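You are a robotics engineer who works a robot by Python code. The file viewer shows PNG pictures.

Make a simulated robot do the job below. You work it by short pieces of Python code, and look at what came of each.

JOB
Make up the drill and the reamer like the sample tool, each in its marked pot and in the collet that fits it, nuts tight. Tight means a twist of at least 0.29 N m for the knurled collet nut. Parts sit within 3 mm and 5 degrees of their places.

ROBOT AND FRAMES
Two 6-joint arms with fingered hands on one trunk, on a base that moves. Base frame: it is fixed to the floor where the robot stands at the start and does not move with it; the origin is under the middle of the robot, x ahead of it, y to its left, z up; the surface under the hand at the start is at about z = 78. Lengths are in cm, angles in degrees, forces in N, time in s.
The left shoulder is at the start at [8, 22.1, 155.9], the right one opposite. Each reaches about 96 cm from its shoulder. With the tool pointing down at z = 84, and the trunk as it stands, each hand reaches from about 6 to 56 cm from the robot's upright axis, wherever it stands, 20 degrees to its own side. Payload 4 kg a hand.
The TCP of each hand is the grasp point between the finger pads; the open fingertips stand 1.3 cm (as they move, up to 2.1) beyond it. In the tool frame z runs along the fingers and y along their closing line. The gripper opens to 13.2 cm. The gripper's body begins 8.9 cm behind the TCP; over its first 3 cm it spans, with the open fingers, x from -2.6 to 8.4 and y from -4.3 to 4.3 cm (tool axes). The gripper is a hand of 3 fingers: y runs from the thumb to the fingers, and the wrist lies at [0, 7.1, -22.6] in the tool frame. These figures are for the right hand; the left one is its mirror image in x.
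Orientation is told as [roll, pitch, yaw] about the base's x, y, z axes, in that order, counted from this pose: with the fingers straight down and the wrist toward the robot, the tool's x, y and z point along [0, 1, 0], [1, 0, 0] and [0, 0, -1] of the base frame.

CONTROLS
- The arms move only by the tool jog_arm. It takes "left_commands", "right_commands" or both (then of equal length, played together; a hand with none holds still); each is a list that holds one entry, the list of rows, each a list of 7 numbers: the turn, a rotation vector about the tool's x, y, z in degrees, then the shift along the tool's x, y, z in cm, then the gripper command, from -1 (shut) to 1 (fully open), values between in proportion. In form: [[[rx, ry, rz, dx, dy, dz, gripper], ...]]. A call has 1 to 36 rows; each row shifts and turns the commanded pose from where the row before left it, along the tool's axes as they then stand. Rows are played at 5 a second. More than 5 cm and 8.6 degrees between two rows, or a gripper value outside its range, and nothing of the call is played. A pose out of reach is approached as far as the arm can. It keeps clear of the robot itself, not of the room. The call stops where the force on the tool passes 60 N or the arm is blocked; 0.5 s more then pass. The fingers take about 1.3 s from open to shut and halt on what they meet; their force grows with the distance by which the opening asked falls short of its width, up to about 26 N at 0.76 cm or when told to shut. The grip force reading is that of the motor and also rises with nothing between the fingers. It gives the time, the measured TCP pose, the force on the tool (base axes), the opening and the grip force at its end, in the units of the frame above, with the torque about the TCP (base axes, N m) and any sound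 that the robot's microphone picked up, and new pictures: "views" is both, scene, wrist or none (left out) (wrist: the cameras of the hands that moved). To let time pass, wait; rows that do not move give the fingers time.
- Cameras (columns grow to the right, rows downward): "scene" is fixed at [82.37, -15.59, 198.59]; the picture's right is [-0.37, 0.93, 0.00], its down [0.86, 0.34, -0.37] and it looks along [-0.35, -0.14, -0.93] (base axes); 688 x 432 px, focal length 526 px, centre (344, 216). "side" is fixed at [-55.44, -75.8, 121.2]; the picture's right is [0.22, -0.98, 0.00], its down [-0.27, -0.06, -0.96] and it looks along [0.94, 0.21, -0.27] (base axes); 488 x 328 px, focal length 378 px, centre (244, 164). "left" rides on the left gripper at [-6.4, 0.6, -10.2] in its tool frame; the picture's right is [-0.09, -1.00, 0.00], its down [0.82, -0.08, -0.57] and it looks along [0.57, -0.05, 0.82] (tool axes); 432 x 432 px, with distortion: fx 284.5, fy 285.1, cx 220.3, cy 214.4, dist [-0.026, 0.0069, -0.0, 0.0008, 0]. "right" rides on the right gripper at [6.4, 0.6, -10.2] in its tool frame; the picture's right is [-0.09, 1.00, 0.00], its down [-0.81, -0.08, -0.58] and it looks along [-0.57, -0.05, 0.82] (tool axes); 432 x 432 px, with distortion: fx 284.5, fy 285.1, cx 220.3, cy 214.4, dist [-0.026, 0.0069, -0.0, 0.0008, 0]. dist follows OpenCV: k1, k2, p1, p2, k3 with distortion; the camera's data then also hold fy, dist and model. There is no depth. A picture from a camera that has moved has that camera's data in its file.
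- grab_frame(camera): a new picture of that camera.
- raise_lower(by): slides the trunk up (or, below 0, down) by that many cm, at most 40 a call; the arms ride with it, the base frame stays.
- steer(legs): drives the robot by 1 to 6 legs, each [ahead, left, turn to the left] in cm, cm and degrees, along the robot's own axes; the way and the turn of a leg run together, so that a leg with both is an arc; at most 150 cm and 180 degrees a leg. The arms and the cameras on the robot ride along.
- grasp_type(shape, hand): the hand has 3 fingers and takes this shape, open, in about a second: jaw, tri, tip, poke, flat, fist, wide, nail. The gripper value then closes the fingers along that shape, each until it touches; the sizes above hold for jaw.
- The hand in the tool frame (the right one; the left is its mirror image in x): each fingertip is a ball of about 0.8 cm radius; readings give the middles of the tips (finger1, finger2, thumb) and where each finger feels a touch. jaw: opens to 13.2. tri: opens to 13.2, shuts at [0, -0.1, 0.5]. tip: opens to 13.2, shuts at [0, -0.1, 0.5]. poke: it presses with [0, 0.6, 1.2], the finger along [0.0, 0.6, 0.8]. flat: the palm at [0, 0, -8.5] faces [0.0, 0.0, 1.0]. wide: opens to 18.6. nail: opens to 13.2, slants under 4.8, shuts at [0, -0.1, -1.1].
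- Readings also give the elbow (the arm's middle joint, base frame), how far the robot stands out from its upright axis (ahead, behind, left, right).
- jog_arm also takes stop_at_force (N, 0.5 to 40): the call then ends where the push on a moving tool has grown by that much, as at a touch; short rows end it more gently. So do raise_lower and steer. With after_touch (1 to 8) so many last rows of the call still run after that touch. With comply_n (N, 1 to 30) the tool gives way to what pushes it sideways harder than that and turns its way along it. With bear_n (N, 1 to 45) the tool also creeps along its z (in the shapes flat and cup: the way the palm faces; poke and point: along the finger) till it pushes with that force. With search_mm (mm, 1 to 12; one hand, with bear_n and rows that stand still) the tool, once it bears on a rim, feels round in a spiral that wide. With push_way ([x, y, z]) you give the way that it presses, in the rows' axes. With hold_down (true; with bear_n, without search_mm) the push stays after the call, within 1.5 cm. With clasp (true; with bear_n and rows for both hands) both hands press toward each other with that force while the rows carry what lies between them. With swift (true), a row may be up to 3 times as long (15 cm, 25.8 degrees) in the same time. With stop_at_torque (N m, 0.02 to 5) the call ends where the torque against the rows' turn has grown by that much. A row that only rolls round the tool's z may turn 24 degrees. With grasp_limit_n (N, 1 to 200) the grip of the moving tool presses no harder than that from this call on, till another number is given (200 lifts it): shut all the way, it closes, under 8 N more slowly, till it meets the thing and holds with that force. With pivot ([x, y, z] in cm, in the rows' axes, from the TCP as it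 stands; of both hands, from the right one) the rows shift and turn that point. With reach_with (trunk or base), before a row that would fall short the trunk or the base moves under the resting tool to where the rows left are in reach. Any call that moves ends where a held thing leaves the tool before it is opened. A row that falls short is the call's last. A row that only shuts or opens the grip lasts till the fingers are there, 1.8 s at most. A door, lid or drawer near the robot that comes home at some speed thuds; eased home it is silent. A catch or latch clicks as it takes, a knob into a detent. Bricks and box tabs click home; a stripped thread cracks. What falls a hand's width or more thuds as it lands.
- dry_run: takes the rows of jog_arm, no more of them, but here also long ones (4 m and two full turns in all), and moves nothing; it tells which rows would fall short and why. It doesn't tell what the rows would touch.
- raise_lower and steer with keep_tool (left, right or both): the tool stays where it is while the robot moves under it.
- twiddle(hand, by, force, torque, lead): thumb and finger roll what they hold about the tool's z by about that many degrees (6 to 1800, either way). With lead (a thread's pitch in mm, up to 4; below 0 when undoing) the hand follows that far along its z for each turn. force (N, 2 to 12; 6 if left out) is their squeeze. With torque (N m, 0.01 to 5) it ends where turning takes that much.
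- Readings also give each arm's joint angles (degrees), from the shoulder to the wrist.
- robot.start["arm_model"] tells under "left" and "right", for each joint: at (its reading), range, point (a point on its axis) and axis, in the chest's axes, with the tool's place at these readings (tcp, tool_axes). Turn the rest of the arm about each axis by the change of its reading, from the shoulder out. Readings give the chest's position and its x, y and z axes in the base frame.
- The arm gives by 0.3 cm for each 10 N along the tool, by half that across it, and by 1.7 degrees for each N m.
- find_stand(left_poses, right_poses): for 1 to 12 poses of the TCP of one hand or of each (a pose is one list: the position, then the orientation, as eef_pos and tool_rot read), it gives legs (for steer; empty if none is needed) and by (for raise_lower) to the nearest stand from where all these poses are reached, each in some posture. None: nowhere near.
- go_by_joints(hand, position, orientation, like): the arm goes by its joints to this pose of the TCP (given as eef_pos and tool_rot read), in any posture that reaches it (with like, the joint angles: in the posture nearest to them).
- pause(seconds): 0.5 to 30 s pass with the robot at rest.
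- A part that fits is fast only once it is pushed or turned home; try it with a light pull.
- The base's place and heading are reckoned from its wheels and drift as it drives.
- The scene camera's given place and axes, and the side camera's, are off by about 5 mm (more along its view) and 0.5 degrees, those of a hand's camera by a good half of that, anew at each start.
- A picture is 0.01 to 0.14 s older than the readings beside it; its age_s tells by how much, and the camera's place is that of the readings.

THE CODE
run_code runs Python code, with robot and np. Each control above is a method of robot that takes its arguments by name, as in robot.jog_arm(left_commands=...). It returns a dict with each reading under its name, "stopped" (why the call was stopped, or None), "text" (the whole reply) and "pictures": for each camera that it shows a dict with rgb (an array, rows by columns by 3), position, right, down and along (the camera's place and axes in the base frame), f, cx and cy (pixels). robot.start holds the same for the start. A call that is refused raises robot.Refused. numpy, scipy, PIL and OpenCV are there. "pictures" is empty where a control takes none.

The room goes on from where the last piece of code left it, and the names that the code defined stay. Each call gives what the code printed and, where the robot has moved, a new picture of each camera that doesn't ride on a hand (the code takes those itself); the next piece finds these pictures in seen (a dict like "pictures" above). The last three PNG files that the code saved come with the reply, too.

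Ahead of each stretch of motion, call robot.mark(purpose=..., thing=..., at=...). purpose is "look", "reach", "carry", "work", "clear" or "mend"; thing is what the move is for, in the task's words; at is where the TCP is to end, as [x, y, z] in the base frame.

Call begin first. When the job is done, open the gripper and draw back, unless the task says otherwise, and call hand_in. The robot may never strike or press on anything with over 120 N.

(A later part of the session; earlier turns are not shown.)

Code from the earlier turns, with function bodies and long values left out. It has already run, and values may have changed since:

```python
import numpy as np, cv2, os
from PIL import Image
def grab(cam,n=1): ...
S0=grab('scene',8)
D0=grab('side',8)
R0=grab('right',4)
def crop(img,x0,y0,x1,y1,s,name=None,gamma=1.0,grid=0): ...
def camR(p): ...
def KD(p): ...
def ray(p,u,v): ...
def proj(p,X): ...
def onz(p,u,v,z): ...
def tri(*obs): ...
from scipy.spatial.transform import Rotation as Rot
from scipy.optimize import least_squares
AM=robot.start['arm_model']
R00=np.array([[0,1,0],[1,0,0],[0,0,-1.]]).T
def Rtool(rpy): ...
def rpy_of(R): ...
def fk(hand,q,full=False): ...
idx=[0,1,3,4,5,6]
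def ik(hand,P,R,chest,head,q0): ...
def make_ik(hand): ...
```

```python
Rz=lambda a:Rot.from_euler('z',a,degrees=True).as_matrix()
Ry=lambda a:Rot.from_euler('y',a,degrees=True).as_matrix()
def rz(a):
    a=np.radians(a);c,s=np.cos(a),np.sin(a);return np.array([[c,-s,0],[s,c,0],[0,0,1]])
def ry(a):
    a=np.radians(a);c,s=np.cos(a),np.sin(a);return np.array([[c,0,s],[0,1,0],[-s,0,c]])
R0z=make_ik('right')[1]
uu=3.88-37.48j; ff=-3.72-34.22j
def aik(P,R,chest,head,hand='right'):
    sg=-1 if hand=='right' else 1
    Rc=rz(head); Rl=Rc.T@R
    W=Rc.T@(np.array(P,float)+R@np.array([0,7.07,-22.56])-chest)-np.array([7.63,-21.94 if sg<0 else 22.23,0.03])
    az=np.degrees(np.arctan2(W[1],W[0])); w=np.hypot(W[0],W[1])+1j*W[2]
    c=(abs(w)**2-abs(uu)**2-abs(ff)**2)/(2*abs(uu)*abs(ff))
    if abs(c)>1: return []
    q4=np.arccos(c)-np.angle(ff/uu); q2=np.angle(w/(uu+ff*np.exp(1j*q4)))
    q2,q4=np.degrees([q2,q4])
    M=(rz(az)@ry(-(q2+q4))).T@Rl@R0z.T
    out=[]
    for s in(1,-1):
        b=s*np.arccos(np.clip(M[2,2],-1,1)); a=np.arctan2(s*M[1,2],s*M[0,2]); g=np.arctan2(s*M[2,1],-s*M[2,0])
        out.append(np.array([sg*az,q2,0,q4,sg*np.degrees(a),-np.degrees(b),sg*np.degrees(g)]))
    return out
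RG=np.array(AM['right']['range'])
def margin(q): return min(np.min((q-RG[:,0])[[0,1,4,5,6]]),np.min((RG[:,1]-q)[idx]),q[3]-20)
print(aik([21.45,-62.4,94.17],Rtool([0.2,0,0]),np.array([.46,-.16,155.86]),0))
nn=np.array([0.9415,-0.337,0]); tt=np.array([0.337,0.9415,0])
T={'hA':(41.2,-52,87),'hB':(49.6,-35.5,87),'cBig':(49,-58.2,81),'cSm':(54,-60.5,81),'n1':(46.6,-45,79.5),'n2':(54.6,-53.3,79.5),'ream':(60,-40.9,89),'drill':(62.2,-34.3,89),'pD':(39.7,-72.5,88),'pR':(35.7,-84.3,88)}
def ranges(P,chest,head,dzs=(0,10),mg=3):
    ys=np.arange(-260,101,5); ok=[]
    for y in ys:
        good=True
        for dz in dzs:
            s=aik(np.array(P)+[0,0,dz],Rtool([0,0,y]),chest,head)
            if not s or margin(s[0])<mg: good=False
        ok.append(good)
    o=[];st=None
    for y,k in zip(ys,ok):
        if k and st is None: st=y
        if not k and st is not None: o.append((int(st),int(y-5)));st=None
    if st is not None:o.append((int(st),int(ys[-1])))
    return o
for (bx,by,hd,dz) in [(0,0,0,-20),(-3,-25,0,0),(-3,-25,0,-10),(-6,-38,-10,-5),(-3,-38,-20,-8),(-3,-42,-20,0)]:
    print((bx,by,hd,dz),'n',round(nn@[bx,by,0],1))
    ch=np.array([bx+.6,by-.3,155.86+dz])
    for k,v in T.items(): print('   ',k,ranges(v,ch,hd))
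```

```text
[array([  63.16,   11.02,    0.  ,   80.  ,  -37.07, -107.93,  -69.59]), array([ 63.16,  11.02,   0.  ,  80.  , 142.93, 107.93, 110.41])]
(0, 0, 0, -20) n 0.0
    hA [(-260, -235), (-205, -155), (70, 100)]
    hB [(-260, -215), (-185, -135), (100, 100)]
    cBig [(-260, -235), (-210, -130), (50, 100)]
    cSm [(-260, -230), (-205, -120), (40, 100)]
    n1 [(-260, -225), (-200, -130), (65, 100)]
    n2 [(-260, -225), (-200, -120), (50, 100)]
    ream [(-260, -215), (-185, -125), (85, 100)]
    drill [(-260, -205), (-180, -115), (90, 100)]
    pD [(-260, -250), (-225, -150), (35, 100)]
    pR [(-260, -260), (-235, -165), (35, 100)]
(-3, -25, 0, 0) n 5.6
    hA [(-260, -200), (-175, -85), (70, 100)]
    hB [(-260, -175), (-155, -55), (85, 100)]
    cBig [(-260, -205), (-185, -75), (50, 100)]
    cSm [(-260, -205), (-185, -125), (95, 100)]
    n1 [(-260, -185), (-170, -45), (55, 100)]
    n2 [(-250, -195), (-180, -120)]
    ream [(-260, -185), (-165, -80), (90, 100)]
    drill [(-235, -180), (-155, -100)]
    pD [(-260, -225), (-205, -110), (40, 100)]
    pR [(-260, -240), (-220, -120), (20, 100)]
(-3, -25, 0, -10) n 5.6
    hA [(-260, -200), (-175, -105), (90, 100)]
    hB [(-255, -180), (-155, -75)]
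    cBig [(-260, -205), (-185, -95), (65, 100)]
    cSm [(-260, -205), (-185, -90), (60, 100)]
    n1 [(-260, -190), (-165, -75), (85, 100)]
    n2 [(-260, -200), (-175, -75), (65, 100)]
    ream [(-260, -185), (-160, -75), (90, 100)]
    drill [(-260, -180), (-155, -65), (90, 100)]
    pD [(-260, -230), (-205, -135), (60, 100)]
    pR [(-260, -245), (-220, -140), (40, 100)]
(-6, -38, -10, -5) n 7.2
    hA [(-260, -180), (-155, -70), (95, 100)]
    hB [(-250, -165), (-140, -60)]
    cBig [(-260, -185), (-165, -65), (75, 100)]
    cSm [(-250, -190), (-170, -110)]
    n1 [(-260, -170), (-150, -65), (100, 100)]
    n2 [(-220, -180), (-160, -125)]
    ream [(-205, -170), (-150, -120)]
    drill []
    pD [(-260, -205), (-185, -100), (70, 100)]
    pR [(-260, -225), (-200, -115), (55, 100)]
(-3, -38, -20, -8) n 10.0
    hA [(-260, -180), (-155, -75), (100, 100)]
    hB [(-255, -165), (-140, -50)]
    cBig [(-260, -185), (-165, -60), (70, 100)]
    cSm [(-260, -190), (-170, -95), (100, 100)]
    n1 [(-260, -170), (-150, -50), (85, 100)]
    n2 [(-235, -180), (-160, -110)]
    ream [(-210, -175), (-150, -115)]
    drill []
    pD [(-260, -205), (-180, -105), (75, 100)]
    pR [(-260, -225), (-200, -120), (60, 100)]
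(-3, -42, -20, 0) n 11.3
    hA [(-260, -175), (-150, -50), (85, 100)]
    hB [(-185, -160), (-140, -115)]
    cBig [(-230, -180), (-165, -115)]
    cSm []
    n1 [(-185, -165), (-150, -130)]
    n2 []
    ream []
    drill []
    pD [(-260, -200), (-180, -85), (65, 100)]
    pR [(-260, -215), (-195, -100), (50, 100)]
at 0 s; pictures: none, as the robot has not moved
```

```python
T2={'hA':((41.2,-52,86.5),(0,7)),'hB':((49.6,-35.5,86.5),(0,7)),'cSm':((54,-60.5,81),(0,8)),'n2':((54.6,-53.3,79.5),(0,8)),'drill':((62.2,-34.3,89),(0,7)),
    'pD':((39.7,-72.5,87.5),(0,6)),'pR':((35.7,-84.3,87.5),(0,6)),'pDh':((39.7,-72.5,103),(0,)),'pRh':((35.7,-84.3,103),(0,))}
def lobe(P,chest,head,dzs,mg=3):
    sh=chest+rz(head)@np.array([7.63,-21.94,0]); az=np.degrees(np.arctan2(P[1]-sh[1],P[0]-sh[0]))
    ok=[]
    for y in np.arange(az-170,az-9,5):
        R=rz(y)@R00; g=True
        for dz in dzs:
            s=aik(np.array(P)+[0,0,dz],R,chest,head)
            if not s or margin(s[0])<mg: g=False;break
        if g: ok.append(y)
        elif ok: break
    return (int(ok[0]),int(ok[-1])) if ok else None
res=[]
for hd in(0,-10,-20):
  for n_ in(0,4,8):
    for t_ in(0,-10,-15,-20,-25,-30,-35):
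      for dz in(2,0,-4,-8,-14):
        b=nn*n_+tt*t_; ch=b+[.6,-.3,155.86+dz]
        L={k:lobe(v[0],ch,hd,v[1]) for k,v in T2.items()}
        if all(L.values()):
            w={k:v[1]-v[0] for k,v in L.items()}
            res.append((min(w['pD'],w['pR'])+0.5*min(w.values())+0.1*np.mean(list(w.values())),hd,n_,t_,dz,b[:2],L))
res.sort(key=lambda r:-r[0])
for r_ in res[:14]: print(r_)
print([r_ for r_ in res if r_[2]==0 and r_[3]==0][:3])
```

```text
(np.float64(154.77777777777777), 0, 8, -15, 0, array([  2.48, -16.82]), {'hA': (-192, -92), 'hB': (-164, -59), 'cSm': (-196, -116), 'n2': (-187, -102), 'drill': (-164, -49), 'pD': (-219, -109), 'pR': (-231, -126), 'pDh': (-219, -134), 'pRh': (-231, -136)})
(np.float64(154.61111111111111), 0, 8, -20, 0, array([  0.79, -21.53]), {'hA': (-184, -84), 'hB': (-158, -53), 'cSm': (-190, -105), 'n2': (-181, -101), 'drill': (-159, -64), 'pD': (-213, -108), 'pR': (-226, -106), 'pDh': (-213, -128), 'pRh': (-226, -136)})
(np.float64(154.27777777777777), 0, 8, -20, 2, array([  0.79, -21.53]), {'hA': (-184, -79), 'hB': (-158, -48), 'cSm': (-190, -125), 'n2': (-181, -121), 'drill': (-159, -79), 'pD': (-213, -98), 'pR': (-226, -106), 'pDh': (-213, -128), 'pRh': (-226, -131)})
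(np.float64(149.77777777777777), 0, 8, -10, -4, array([  4.16, -12.11]), {'hA': (-201, -111), 'hB': (-171, -81), 'cSm': (-202, -92), 'n2': (-194, -74), 'drill': (-169, -69), 'pD': (-224, -124), 'pR': (-234, -134), 'pDh': (-224, -144), 'pRh': (-234, -144)})
(np.float64(149.38888888888889), -10, 8, -15, -4, array([  2.48, -16.82]), {'hA': (-189, -99), 'hB': (-163, -68), 'cSm': (-193, -108), 'n2': (-185, -95), 'drill': (-164, -59), 'pD': (-214, -114), 'pR': (-226, -111), 'pDh': (-214, -134), 'pRh': (-226, -141)})
(np.float64(149.27777777777777), 0, 4, -15, -4, array([ -1.29, -15.47]), {'hA': (-192, -102), 'hB': (-167, -72), 'cSm': (-195, -115), 'n2': (-188, -103), 'drill': (-166, -56), 'pD': (-216, -116), 'pR': (-228, -123), 'pDh': (-216, -136), 'pRh': (-228, -138)})
(np.float64(149.11111111111111), 0, 4, -20, -4, array([ -2.97, -20.18]), {'hA': (-184, -94), 'hB': (-161, -61), 'cSm': (-190, -110), 'n2': (-182, -97), 'drill': (-161, -71), 'pD': (-211, -111), 'pR': (-223, -113), 'pDh': (-211, -131), 'pRh': (-223, -138)})
(np.float64(149.05555555555554), 0, 8, -25, 0, array([ -0.89, -26.23]), {'hA': (-175, -75), 'hB': (-152, -42), 'cSm': (-184, -104), 'n2': (-175, -100), 'drill': (-155, -85), 'pD': (-206, -101), 'pR': (-221, -111), 'pDh': (-206, -126), 'pRh': (-221, -136)})
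(np.float64(146.44444444444446), 0, 8, -25, 2, array([ -0.89, -26.23]), {'hA': (-175, -70), 'hB': (-152, -37), 'cSm': (-184, -119), 'n2': (-175, -120), 'drill': (-155, -95), 'pD': (-206, -96), 'pR': (-221, -101), 'pDh': (-206, -121), 'pRh': (-221, -131)})
(np.float64(144.22222222222223), -10, 8, -10, -4, array([  4.16, -12.11]), {'hA': (-196, -106), 'hB': (-170, -75), 'cSm': (-198, -118), 'n2': (-191, -101), 'drill': (-168, -63), 'pD': (-219, -114), 'pR': (-230, -135), 'pDh': (-219, -139), 'pRh': (-230, -140)})
(np.float64(143.72222222222223), -10, 8, -20, 0, array([  0.79, -21.53]), {'hA': (-181, -81), 'hB': (-158, -48), 'cSm': (-187, -132), 'n2': (-179, -129), 'drill': (-159, -99), 'pD': (-208, -98), 'pR': (-222, -97), 'pDh': (-208, -123), 'pRh': (-222, -132)})
(np.float64(142.38888888888889), 0, 8, -20, -4, array([  0.79, -21.53]), {'hA': (-184, -94), 'hB': (-158, -63), 'cSm': (-190, -70), 'n2': (-181, -61), 'drill': (-159, -49), 'pD': (-213, -118), 'pR': (-226, -121), 'pDh': (-213, -138), 'pRh': (-226, -146)})
(np.float64(142.33333333333334), 0, 8, -15, -4, array([  2.48, -16.82]), {'hA': (-192, -102), 'hB': (-164, -69), 'cSm': (-196, -81), 'n2': (-187, -67), 'drill': (-164, -64), 'pD': (-219, -124), 'pR': (-231, -121), 'pDh': (-219, -144), 'pRh': (-231, -146)})
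(np.float64(142.05555555555554), 0, 8, -25, -4, array([ -0.89, -26.23]), {'hA': (-175, -85), 'hB': (-152, -57), 'cSm': (-184, -64), 'n2': (-175, -65), 'drill': (-155, -60), 'pD': (-206, -111), 'pR': (-221, -121), 'pDh': (-206, -131), 'pRh': (-221, -141)})
[(np.float64(75.5), 0, 0, 0, -14, array([0., 0.]), {'hA': (-207, -137), 'hB': (-182, -112), 'cSm': (-209, -124), 'n2': (-203, -93), 'drill': (-177, -97), 'pD': (-227, -127), 'pR': (-236, -191), 'pDh': (-222, -147), 'pRh': (-231, -146)}), (np.float64(60.16666666666667), -10, 0, 0, -14, array([0., 0.]), {'hA': (-202, -127), 'hB': (-180, -105), 'cSm': (-206, -141), 'n2': (-200, -115), 'drill': (-180, -90), 'pD': (-224, -119), 'pR': (-232, -197), 'pDh': (-219, -144), 'pRh': (-232, -147)}), (np.float64(36.72222222222222), -20, 0, 0, -14, array([0., 0.]), {'hA': (-204, -124), 'hB': (-183, -98), 'cSm': (-204, -169), 'n2': (-198, -143), 'drill': (-179, -84), 'pD': (-221, -136), 'pR': (-229, -209), 'pDh': (-216, -136), 'pRh': (-229, -159)})]
at 0 s; pictures: none, as the robot has not moved
```

```python
from scipy.spatial.transform import Slerp
ST={'last':robot.start}
LOG=[]
def upd(r):
    if 'right_eef_pos' in r: ST['last']=r
    LOG.append({k:v for k,v in r.items() if k!='pictures'})
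    return r
def pose(h='right'):
    r=ST['last']; return np.array(r[h+'_eef_pos'],float),Rtool(r[h+'_tool_rot'])
def g_of(w): return float(np.clip(w/6.6-1,-1,1))
def rows_from(poses,gs,P0,R0):
    rows=[];P,R=P0,R0
    for (Pn,Rn),g in zip(poses,gs):
        rows.append([*map(float,Rot.from_matrix(R.T@Rn).as_rotvec(degrees=True)),*map(float,R.T@(Pn-P)),float(g)]); P,R=Pn,Rn
    return rows
def plan(wps,g0,g1=None,h='right',vmax=3.6,wmax=7.5,blend=2.5,start=None,rot_span=(0,1),g_span=(0,1),nmin=2):
    """wps: list of positions, last entry (pos,R). Rounded corners, eased speed."""
    P0,R0=start if start is not None else pose(h)
    Pe,Re=wps[-1]
    pts=[P0]+[np.array(w,float) for w in wps[:-1]]+[np.array(Pe,float)]
    dense=[pts[0]]
    for i in range(1,len(pts)-1):
        a,b,c=pts[i-1],pts[i],pts[i+1]
        la,lc=np.linalg.norm(b-a),np.linalg.norm(c-b)
        pa=b+(a-b)/la*min(blend,la*.5); pc=b+(c-b)/lc*min(blend,lc*.5)
        for s in np.linspace(0,1,12): dense.append((1-s)**2*pa+2*s*(1-s)*b+s*s*pc)
    dense.append(pts[-1]); dense=np.array(dense)
    L=np.r_[0,np.cumsum(np.linalg.norm(np.diff(dense,axis=0),axis=1)+1e-9)]
    rv=Rot.from_matrix(R0.T@Re).as_rotvec()
    if g1 is None: g1=g0
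    for n in range(nmin,37):
        v=np.minimum(np.minimum(np.arange(1,n+1),np.arange(n,0,-1))/2.5,1); s=np.cumsum(v)/v.sum()
        Ps=np.stack([np.interp(s*L[-1],L,dense[:,k]) for k in range(3)],1)
        sr=np.clip((s-rot_span[0])/(rot_span[1]-rot_span[0]),0,1); sg=np.clip((s-g_span[0])/(g_span[1]-g_span[0]),0,1)
        poses=[(Ps[i],R0@Rot.from_rotvec(rv*sr[i]).as_matrix()) for i in range(n)]
        rows=rows_from(poses,g0+(g1-g0)*sg,P0,R0); A=np.array(rows)
        if np.linalg.norm(A[:,3:6],axis=1).max()<=vmax and np.linalg.norm(A[:,:3],axis=1).max()<=wmax: break
    ST['poses']=poses
    return rows
def show(r,h='right'):
    print('stopped:',r.get('stopped'))
    for k in r:
        if k.startswith(h+'_') or k in('clock',) or k not in ('stopped','text','pictures','left_eef_pos','left_tool_rot','left_force','left_ft_torque','left_opening','left_grip_force','left_shape','left_fingertips','left_joint angles','left_elbow','stands out','chest axes','trunk travel left (down, up)') and not k.startswith('right_'):
            print('  ',k,r[k])
Rl=Rtool([0,-20,0]); print(Rl[:,2])
print(aik([42,22,97],Rl,np.array([.46,-.16,155.86]),0,'left')[0])
rowsL=plan([([42,22,97],Rl)],1,h='left',rot_span=(0,0.8))
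for P_,R_ in ST['poses']: print(aik(P_,R_,np.array([.46,-.16,155.86]),0,'left')[0])
print(robot.dry_run(left_commands=[rowsL]))
```

```text
[ 0.34  0.   -0.94]
[  -0.12   -8.19    0.    108.36   -0.02 -120.3     0.1 ]
[  -0.16   33.45    0.     46.72   -0.03 -118.54    0.16]
[  -0.16   24.      0.     63.49   -0.03 -122.15    0.15]
[  -0.15   14.61    0.     78.67   -0.03 -123.27    0.13]
[  -0.14    6.21    0.     90.75   -0.03 -122.31    0.12]
[  -0.13   -1.81    0.    100.87   -0.02 -119.76    0.11]
[  -0.12   -6.18    0.    106.06   -0.02 -120.01    0.1 ]
[  -0.12   -8.19    0.    108.36   -0.02 -120.3     0.1 ]
{'stopped': None, 'text': 'left hand would fall short: row 1, 2, 3, 4, 5, 6, 7 (row 1: joint 5 at its end (1 is at the shoulder); short by 1.3 cm and 2.0 degrees; no clear posture reaches the last pose from here; it does with the base 20.0 cm ahead and 0.0 to the left; it does with the tool turned by [10.0, -11.0, 4.0] degrees about the base axes; with reach_with the robot looks for a place from which the rows are in reach)\nleft fingertips at the last pose, as now bent (base frame): [[48.9, 20.9, 99.1], [48.9, 23.3, 99.1], [34.9, 22.1, 94.1]]', 'left hand would fall short': 'row 1, 2, 3, 4, 5, 6, 7 (row 1: joint 5 at its end (1 is at the shoulder); short by 1.3 cm and 2.0 degrees; no clear posture reaches the last pose from here; it does with the base 20.0 cm ahead and 0.0 to the left; it does with the tool turned by [10.0, -11.0, 4.0] degrees about the base axes; with reach_with the robot looks for a place from which the rows are in reach)', 'left fingertips at the last pose, as now bent (base frame)': [[48.9, 20.9, 99.1], [48.9, 23.3, 99.1], [34.9, 22.1, 94.1]], 'pictures': {}}
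at 0 s; pictures: scene, side
```

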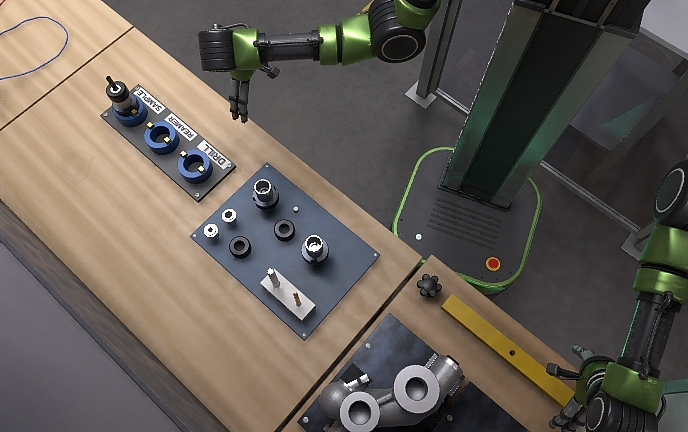

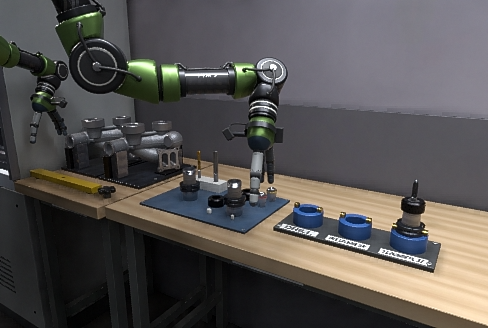

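```python
ch0=np.array(robot.start['chest position']); 
qL=np.array(robot.start['left_joint angles'])
def q24(wx,wz):
    w=wx+1j*wz; c=(abs(w)**2-abs(uu)**2-abs(ff)**2)/(2*abs(uu)*abs(ff))
    q4=np.arccos(c)-np.angle(ff/uu); q2=np.angle(w/(uu+ff*np.exp(1j*q4))); return np.degrees([q2,q4])
w0=np.exp(1j*np.radians(qL[1]))*(uu+ff*np.exp(1j*np.radians(qL[3])))
n=14; s=np.linspace(0,1,n+1)[1:]; s=s*s*(3-2*s)
Pl0,Rl0=fk('left',qL); poses=[]
for k in s:
    w=w0+k*(-35.5+0j); a,b=q24(w.real,w.imag)
    poses.append(fk('left',[0,a,0,b,0,-115.3+5.3*min(1,k*2),0]))
rowsL=rows_from(poses,[1]*n,Pl0,Rl0)
print(np.array(rowsL)); print(np.array([p+ch0 for p,_ in poses]))
d=robot.dry_run(left_commands=[rowsL]); print(d['text'])
```

```text
[[-1.55  0.    0.    0.    0.1   0.18  1.  ]
 [-3.56  0.    0.    0.   -0.03  0.35  1.  ]
 [-4.21  0.    0.    0.   -0.54  0.25  1.  ]
 [-4.18  0.    0.   -0.   -1.15 -0.02  1.  ]
 [-3.82  0.    0.   -0.   -1.7  -0.36  1.  ]
 [-3.29  0.    0.   -0.   -2.15 -0.72  1.  ]
 [-2.65  0.    0.   -0.   -2.48 -1.04  1.  ]
 [-0.83  0.    0.   -0.   -3.14 -1.41  1.  ]
 [-0.19  0.    0.   -0.   -3.23 -1.47  1.  ]
 [ 0.34 -0.   -0.   -0.   -3.15 -1.42  1.  ]
 [ 0.68 -0.   -0.   -0.   -2.86 -1.25  1.  ]
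 [ 0.78 -0.   -0.   -0.   -2.35 -0.99  1.  ]
 [ 0.63 -0.   -0.   -0.   -1.58 -0.64  1.  ]
 [ 0.25 -0.   -0.   -0.   -0.58 -0.23  1.  ]]
[[60.12 22.01 94.33]
 [60.09 22.01 93.97]
 [59.58 22.01 93.67]
 [58.45 22.01 93.5 ]
 [56.71 22.01 93.45]
 [54.44 22.01 93.49]
 [51.75 22.01 93.58]
 [48.32 22.01 93.62]
 [44.77 22.01 93.63]
 [41.32 22.01 93.61]
 [38.2  22.01 93.58]
 [35.65 22.01 93.55]
 [33.94 22.01 93.52]
 [33.32 22.01 93.52]]
every row is in reach
left fingertips at the last pose, as now bent (base frame): [[40.2, 20.9, 95.7], [40.2, 23.3, 95.7], [26.3, 22.1, 90.3]]
at 0 s; pictures: scene, side
```

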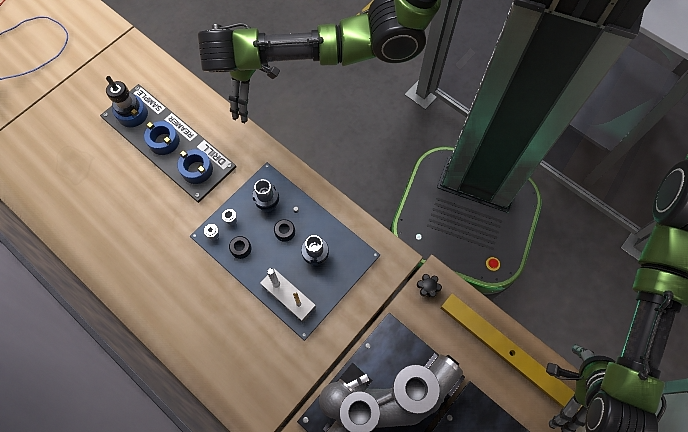

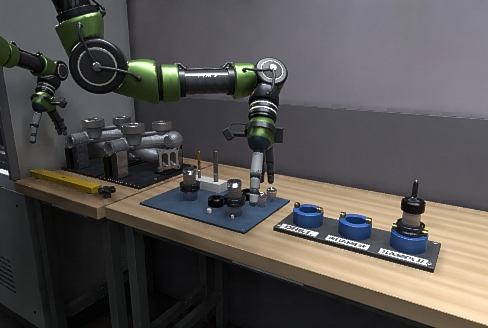

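```python
robot.mark(purpose='clear',thing='left hand away from the castings before the drive',at=[33.3,22.0,93.5])
r=upd(robot.jog_arm(left_commands=[rowsL])); print(r['stopped'],r['left_eef_pos'],r['left_tool_rot'],r['left_force'])
robot.mark(purpose='reach',thing='stand in front of the tray and the pots',at=[22.2,-83.9,94.2])
r=upd(robot.steer(legs=[[0.8,-21.5,0]])); print(r['text'])
VIEWS=[]
def view(name,n=4,s=2,gamma=0.7,fn='c.png'):
    p=grab('right',n); p['P'],p['R']=pose(); p['name']=name; p['tips']=np.array(ST['last']['right_fingertips']); VIEWS.append(p)
    crop(p['rgbf'],0,0,432,432,s,fn,gamma,20); return p
p=view('after drive',s=2.5)
print(p['position'],p['P']+p['R']@[6.4,.6,-10.2])
```

```text
None [33.11, 22.12, 93.56] [0.0, -21.5, 0.1] [0.3, -0.1, 0.2]
clock: 6.4
left_eef_pos: [33.9, 0.77, 93.45]
left_tool_rot: [0.2, -21.4, -0.1]
left_force: [0.5, 0.1, 1.0]
left_ft_torque: [0.03, 0.0, 0.01]
left_opening: 13.21
left_grip_force: 0.0
left_shape: jaw
left_fingertips: [[-1.17, 7.4, 0.52], [1.18, 7.37, 0.52], [0.01, -7.57, 0.47]]
left_joint angles: [0.3, -22.7, 0.0, 114.4, -0.1, -110.1, -0.4]
left_elbow: [-2.26, 0.89, 119.74]
right_eef_pos: [22.27, -83.91, 94.01]
right_tool_rot: [0.3, 0.0, 0.0]
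right_force: [0.1, -0.1, -0.4]
right_ft_torque: [0.04, -0.01, 0.02]
right_opening: 13.18
right_grip_force: 0.1
right_shape: jaw
right_fingertips: [[1.2, 7.42, 0.49], [-1.23, 7.4, 0.47], [-0.03, -7.49, 0.4]]
right_joint angles: [63.1, 11.1, 0.0, 80.2, -37.1, -108.0, -69.6]
right_elbow: [13.81, -53.09, 119.69]
trunk travel left (down, up): [-81.1, 2.9]
robot x, y, heading: [0.7, -20.88, -0.1]
stands out: [41.3, 29.0, 29.0, 67.7]
chest position: [0.92, -21.6, 155.81]
chest axes: [[1.0, -0.0002, -0.001], [0.0002, 1.0, 0.0023], [0.001, -0.0023, 1.0]]
[ 22.82 -77.41 104.27] [ 22.87 -77.56 104.24]
at 6 s; pictures: scene, side, c.png
```

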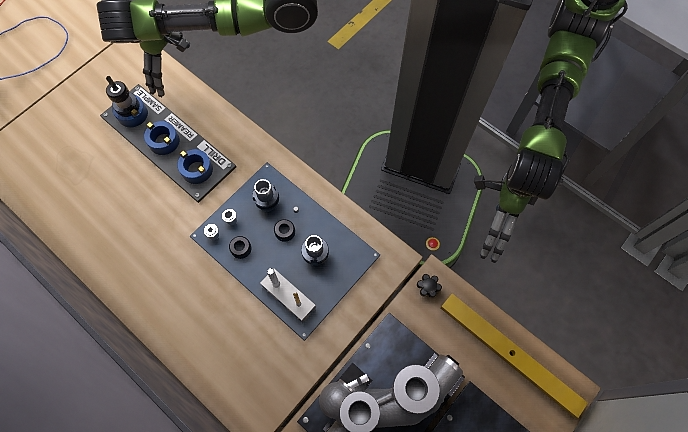

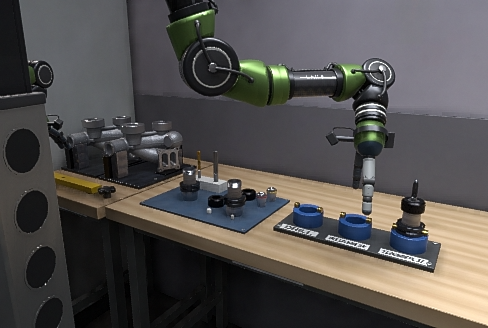

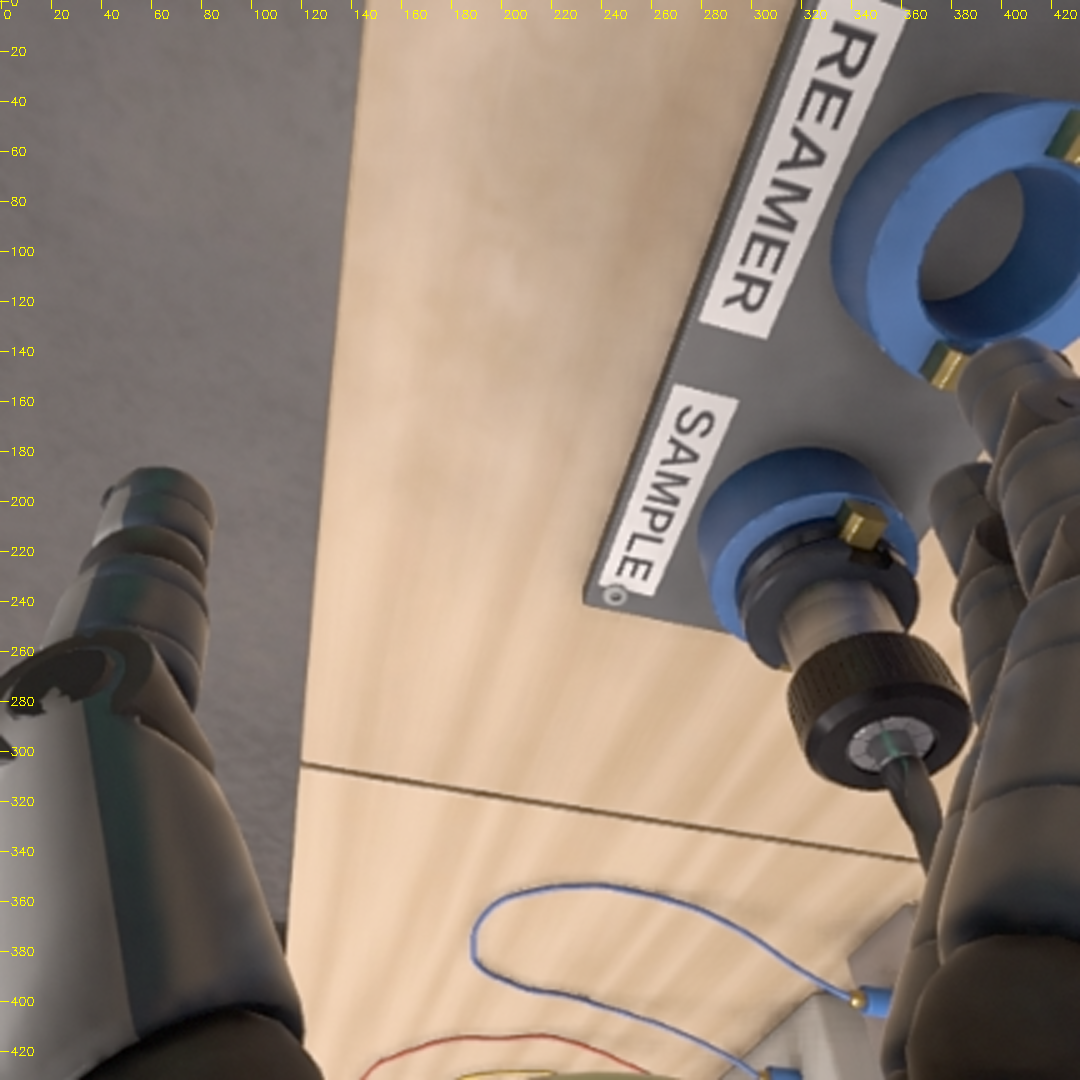

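```python
crop(VIEWS[0]['rgbf'],270,170,400,350,6,'a.png',0.5,10)
G={'g':1.0}
def jog(rows,**kw):
    r=upd(robot.jog_arm(right_commands=[rows],**kw)); G['g']=rows[-1][6]; return r
def brief(r=None):
    r=r or ST['last']
    print('t',r['clock'],'stop',r['stopped'],'P',r['right_eef_pos'],'rot',r['right_tool_rot'],'F',r['right_force'],'T',r['right_ft_torque'],'open',r['right_opening'],'grip',r['right_grip_force'])
    print('   tips',r['right_fingertips'],'q',r['right_joint angles'],'chest',r['chest position'])
    base={'stopped','text','clock','pictures','right_eef_pos','right_tool_rot','right_force','right_ft_torque','right_opening','right_grip_force','right_shape','right_fingertips','right_joint angles','right_elbow','trunk travel left (down, up)','robot x, y, heading','stands out','chest position','chest axes'}
    for k in r:
        if k not in base and not k.startswith('left_'): print('   ',k,':',r[k])
def check(rows):
    t=robot.dry_run(right_commands=[rows])['text']; ok=t.startswith('every row'); 
    if not ok: print(t)
    return ok
def go(wps,yaw,w=None,rp=(0,0),kw={},**pk):
    g1=G['g'] if w is None else g_of(w)
    wps=list(wps); wps[-1]=(wps[-1],Rtool([rp[0],rp[1],yaw]))
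    rows=plan(wps,G['g'],g1,**pk)
    if not check(rows): raise RuntimeError('not in reach')
    r=jog(rows,**kw); brief(r); return r
robot.mark(purpose='reach',thing='holder for the reamer',at=[41.2,-52,86.5])
go([[33.5,-71,95.5]],55,w=10)
p=view('over pots',s=2.5)
print(p['position'],p['P']+p['R']@[6.4,.6,-10.2])
```

```text
t 9.5 stop None P [33.49, -70.77, 95.55] rot [0.0, 0.2, 54.8] F [-0.3, 0.2, -0.1] T [0.01, -0.05, -0.01] open 10.12 grip 0.1
   tips [[1.24, 5.85, 0.5], [-1.12, 5.78, 0.45], [0.02, -5.9, 0.53]] q [36.9, -3.8, 0.0, 100.1, -40.2, -93.6, -95.3] chest [0.96, -21.29, 155.86]
    right joints allow a turn about the tool's z of : [30.0, -70.0]
[ 28.62 -66.46 105.75] [ 28.63 -66.56 105.75]
at 9 s; pictures: scene, side, a.png, c.png
```

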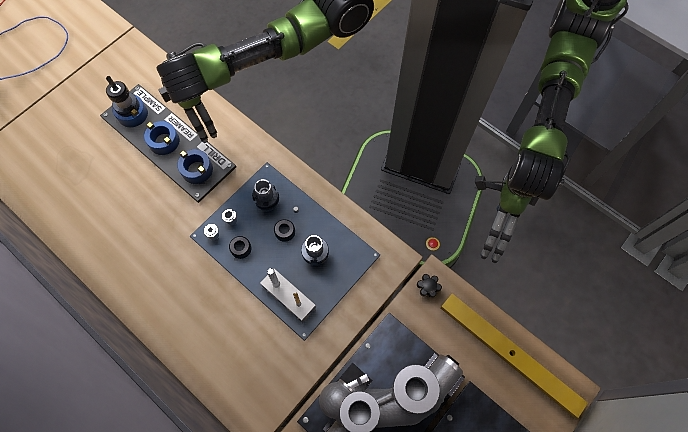

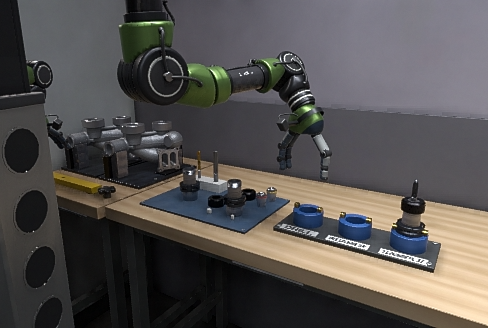

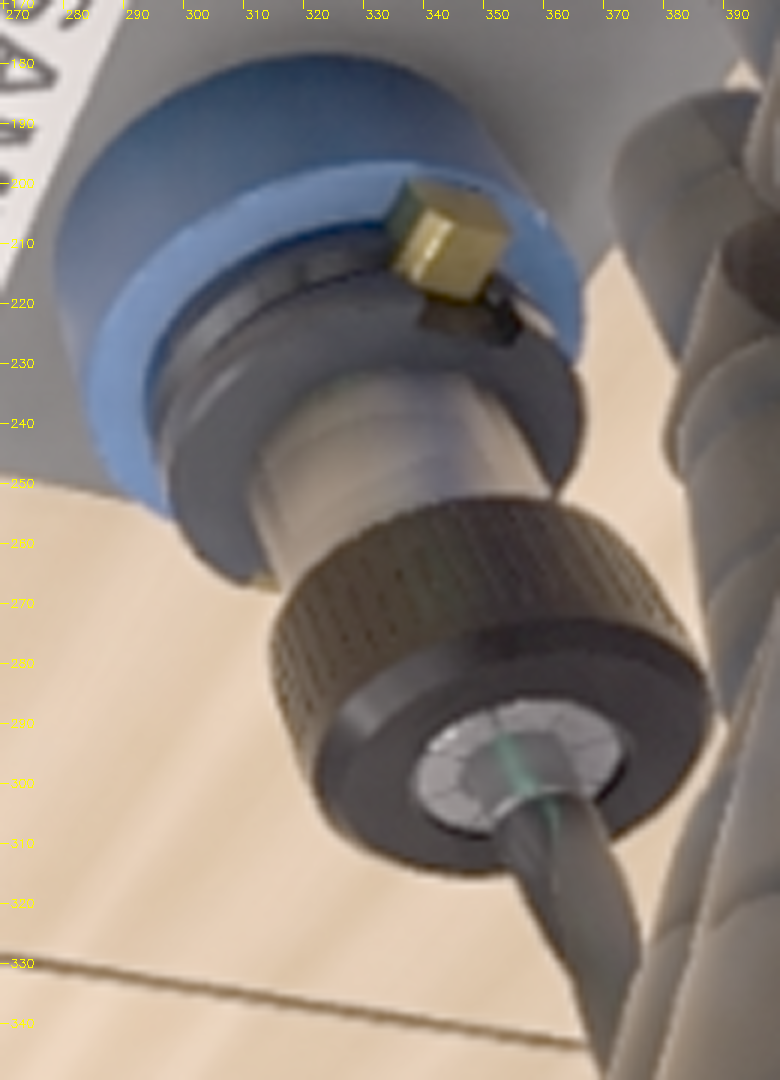

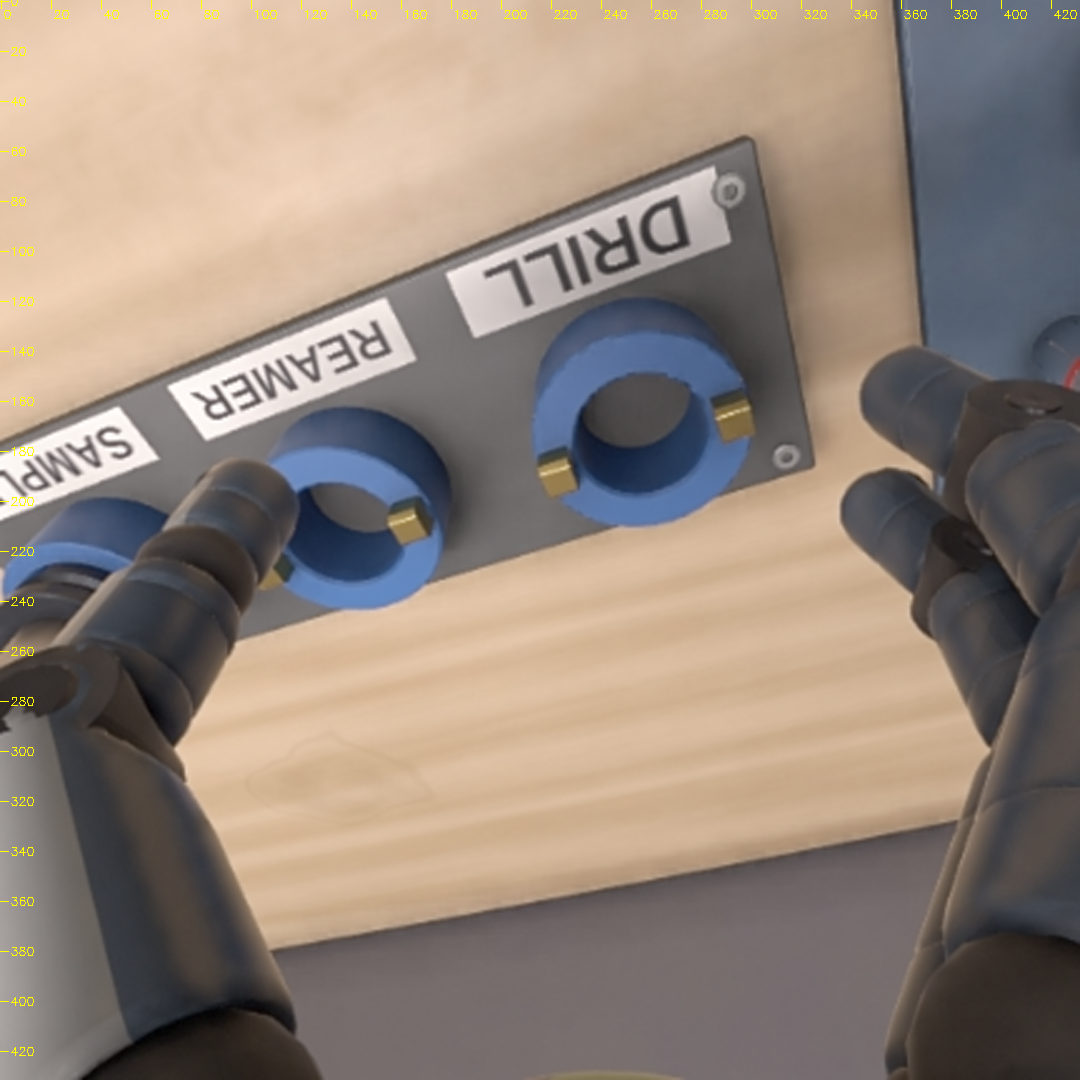

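```python
go([[40.8,-52.5,94.5]],115,w=6.8)
p=view('over holder A',s=2.5)
print(p['position'],p['P']+p['R']@[6.4,.6,-10.2])
```

```text
t 12.0 stop None P [40.57, -52.48, 94.55] rot [0.0, 0.0, 115.0] F [-0.6, -0.5, -0.1] T [0.01, 0.03, 0.01] open 6.82 grip 0.1
   tips [[1.21, 4.13, 0.51], [-1.21, 4.23, 0.46], [-0.04, -4.38, 0.38]] q [5.3, -14.2, 0.0, 108.1, -35.2, -74.2, -116.5] chest [0.93, -21.24, 155.86]
    right joints allow a turn about the tool's z of : [60.0, -40.0]
[ 34.67 -54.58 104.62] [ 34.52 -54.64 104.75]
at 12 s; pictures: scene, side, c.png
```

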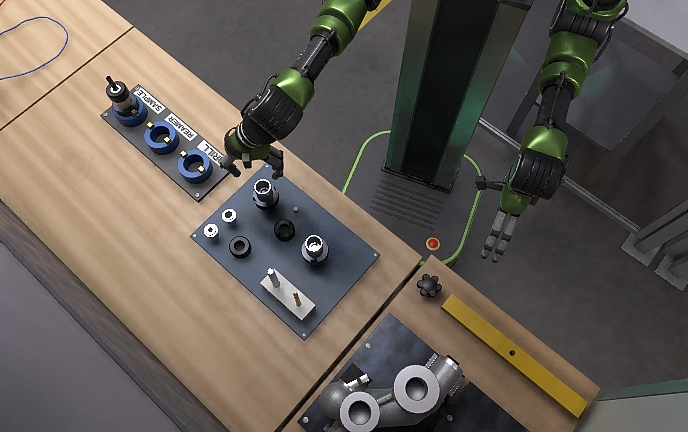

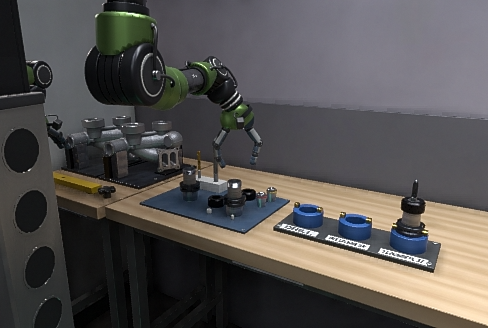

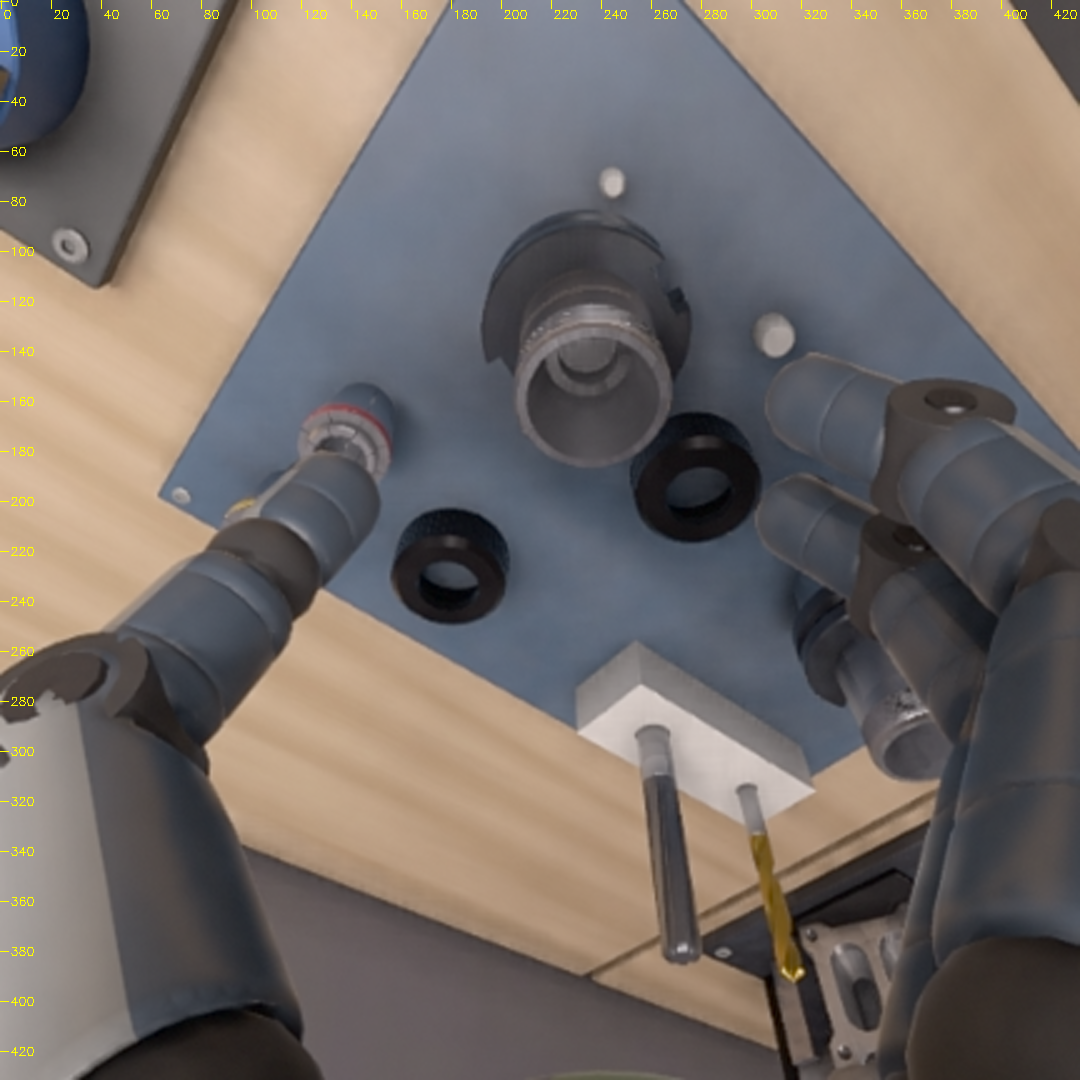

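```python
for i in range(3):
    q=robot.grab_frame(camera='right'); pp=q['pictures']['right']; print(pp['position'],pp['along']*100,pp['right']*100)
print(q['text'])
Rc_nom=np.array([[-0.09,1.0,0.0],[-0.81,-0.08,-0.58],[-0.57,-0.05,0.82]])
for v in VIEWS:
    print(v['name'],'cam in tool',v['R'].T@(v['position']-v['P']),'\n',np.round(camR(v)@v['R'],4).tolist())
for L in LOG:
    P_,R_=fk('right',L['right_joint angles']); A=np.array(L['chest axes']).T
    print(A@P_+L['chest position'],rpy_of(A@R_),P_+[0.93,-21.3,155.86],L['right_eef_pos'],L['right_tool_rot'])
crop(VIEWS[2]['rgbf'],180,60,300,200,8,'a.png',0.5,10)
crop(VIEWS[2]['rgbf'],220,250,340,400,7,'b.png',0.7,10)
```

```text
[ 34.67 -54.58 104.62] [ 54.08  19.36 -81.86] [-33.81  94.11  -0.08]
[ 34.67 -54.58 104.62] [ 54.08  19.36 -81.86] [-33.81  94.11  -0.08]
[ 34.67 -54.58 104.62] [ 54.08  19.36 -81.86] [-33.81  94.11  -0.08]
taken
after drive cam in tool [  6.55   0.55 -10.23] 
 [[-0.0934, 0.9956, 0.0017], [-0.8133, -0.0753, -0.5769], [-0.5743, -0.0553, 0.8168]]
over pots cam in tool [  6.46   0.68 -10.2 ] 
 [[-0.0915, 0.9958, -0.0008], [-0.8137, -0.0752, -0.5764], [-0.574, -0.0521, 0.8172]]
over holder A cam in tool [  6.23   0.59 -10.07] 
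 [[-0.0913, 0.9958, 0.0008], [-0.8152, -0.0743, -0.5744], [-0.5719, -0.0531, 0.8186]]
[ 21.15 -62.32  94.23] [ 0.09 -0.02  0.06] [ 22.07 -83.59  94.34] [21.4, -62.44, 94.18] [0.2, 0.0, 0.0]
[ 21.99 -83.77  94.13] [ 0.11 -0.02 -0.03] [ 22.07 -83.61  94.34] [22.27, -83.91, 94.01] [0.3, 0.0, 0.0]
[ 33.17 -70.55  95.71] [-0.21  0.11 54.83] [ 33.2  -70.58  95.76] [33.49, -70.77, 95.55] [0.0, 0.2, 54.8]
[ 40.39 -52.3   94.66] [ -0.1    0.09 115.03] [ 40.45 -52.36  94.69] [40.57, -52.48, 94.55] [0.0, 0.0, 115.0]
at 12 s; pictures: a.png, b.png
```

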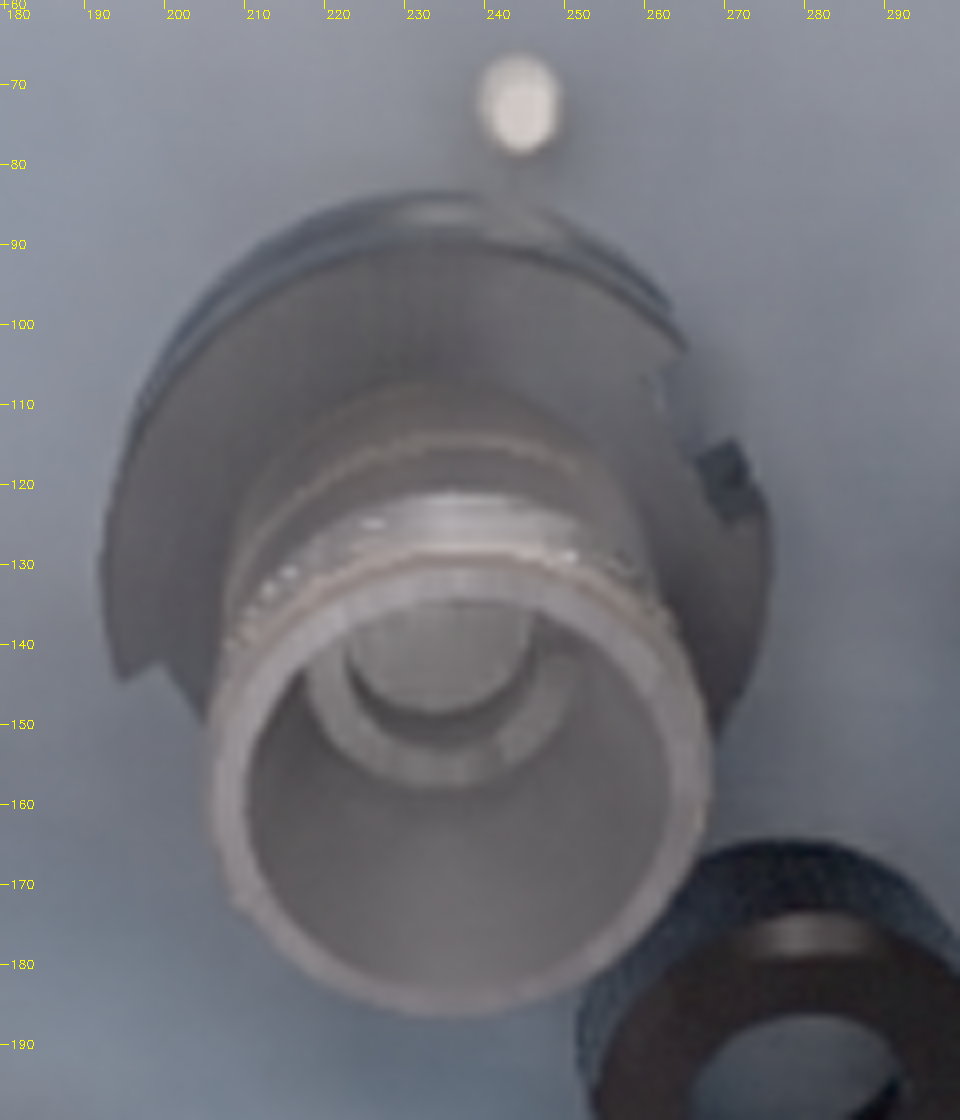

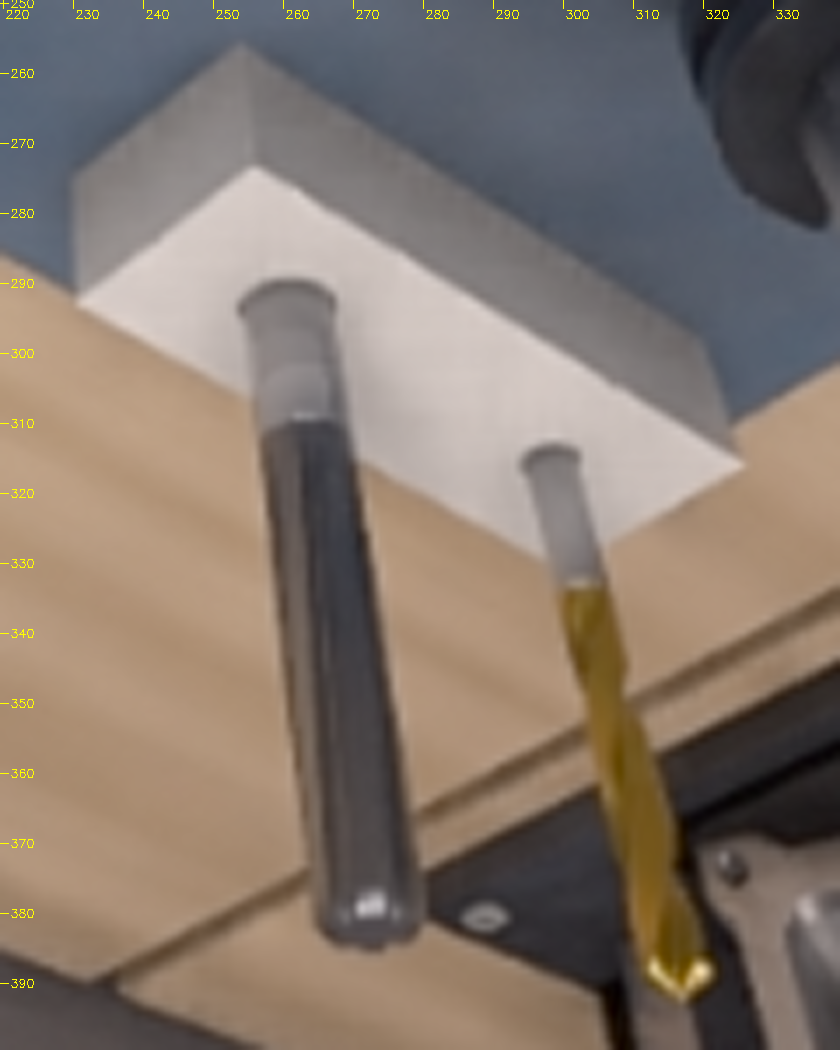

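```python
def gray(p): return cv2.cvtColor(np.clip(p['rgbf'],0,255).astype(np.float32),cv2.COLOR_RGB2GRAY)
def subpix(p,u,v,w=3):
    c=np.array([[[u,v]]],np.float32); cv2.cornerSubPix(gray(p),c,(w,w),(-1,-1),(cv2.TERM_CRITERIA_EPS+cv2.TERM_CRITERIA_MAX_ITER,50,0.001)); return tuple(map(float,c[0,0]))
V0,V1,V2=VIEWS
CAMS={'S':S0,'D':D0,'R0':R0,'V0':V0,'V1':V1,'V2':V2}
OBS=[]
def add(cam,name,u,v,sub=False,sig=0.4):
    if sub: u,v=subpix(CAMS[cam],u,v,3 if cam not in('S','D') else 2)
    OBS[:]=[o for o in OBS if not(o[0]==cam and o[1]==name)]
    OBS.append((cam,name,u,v,sig))
for a in [('R0','Dr_a',321.7,213),('R0','Dr_b',343.3,217.5),('R0','Re_a',311.7,230),('R0','Re_b',332.3,234),('R0','Re_c',279.7,286),('R0','Re_d',297.3,290),('R0','Sa_a',273,298.5),('R0','Sa_b',290,301),('R0','Sa_d',265,339.5),('R0','Dr_d',396.7,130.5),
          ('V0','Re_c',278.8,128),('V0','Re_d',305.6,135),('V0','Sa_a',269.2,153),('V0','Sa_b',294.5,159),('V0','Sa_d',260.4,237),
          ('V1','Dr_a',178,108.5),('V1','Dr_b',189.6,134.5),('V1','Dr_d',291.5,96.5),('V1','Re_a',154.8,119),('V1','Re_b',165.6,143.5),('V1','Re_c',66.4,153),('V1','Re_d',81.6,175.5),('V1','Sa_a',48.4,162.5),('V1','Sa_b',63,184),
          ('V2','blk_a',255.8,273.2),('V2','blk_b',230.4,292.7),('V2','blk_c',326,316),
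          ('S','Dr_a',203,139.5),('S','Dr_b',196.3,145.7),('S','Re_a',196.8,134.3),('S','Re_b',189.8,140.7),('S','Re_c',170.5,112.5),('S','Re_d',163.7,119),('S','Sa_a',165,107),('S','Sa_b',158,113.7),('S','Dr_d',223.3,169),
          ('S','blk_b',259.5,282),('S','blk_c',315.3,304.5),('S','blk_d',301.3,320)]:
    add(*a,sub=True)
for a in [('R0','s_nd',383.3,124),('V1','s_nd',290.8,75.5),('S','s_nd',228.8,164.8),('V1','s_fd',314,182.2),('V2','s_fd',27.4,97.7),('S','s_fd',196.6,194.1),
          ('R0','s_ns',255.3,340.3),('V0','s_ns',245.3,237.5),('S','s_ns',136.5,88),('D','s_ns',428.5,263),('R0','t_nr',357.5,6.5),('S','t_nr',266.6,165.7),
          ('V2','t_fr',71.7,197.4),('S','t_fr',194.1,235),('V2','pinB',309.6,134.7),('S','pinB',295.4,208.3),('D','pinB',208.8,208.3),('V2','pinS',244.6,73.3),('D','pinS',231.8,214.8),
          ('V2','reamtop',272.3,380.5),('S','reamtop',270,270.7),('D','reamtop',215.2,151),('V2','drilltop',316.8,389),('S','drilltop',294.8,293.6),('D','drilltop',198.4,150.7),
          ('V2','reamfoot',260.5,293.5),('S','reamfoot',276.3,284.5),('D','reamfoot',215.5,180.6),('V2','drillfoot',298.2,315.5),('S','drillfoot',298.3,304.2),('D','drillfoot',199,177),
          ('V2','hA',236.7,158.6),('S','hA',262.2,186),('D','hA',234,181),('V2','nut1',278.8,197.5),('S','nut1',283.8,228),('D','nut1',216,196.8),('V2','nut2',179.2,232),('S','nut2',239,245.2)]:
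    add(*a,sig=0.6)
def sheet(obs,fn,h=12,s=6):
    tiles=[]
    for cam,name,u,v,_ in obs:
        im=CAMS[cam]['rgbf']; M=np.array([[s,0,h*s-s*u],[0,s,h*s-s*v]],float)
        t=cv2.warpAffine(255*(im/255)**0.7,M,(2*h*s,2*h*s),flags=cv2.INTER_CUBIC).clip(0,255).astype(np.uint8).copy()
        cv2.drawMarker(t,(h*s,h*s),(255,0,0),cv2.MARKER_CROSS,8,1); cv2.putText(t,cam+' '+name,(2,12),0,0.4,(0,255,0),1); tiles.append(t)
    while len(tiles)%9: tiles.append(np.zeros_like(tiles[0]))
    Image.fromarray(np.vstack([np.hstack(tiles[i:i+9]) for i in range(0,len(tiles),9)])).save(fn)
sheet(OBS,'a.png')
```

```text
at 12 s; pictures: a.png
```

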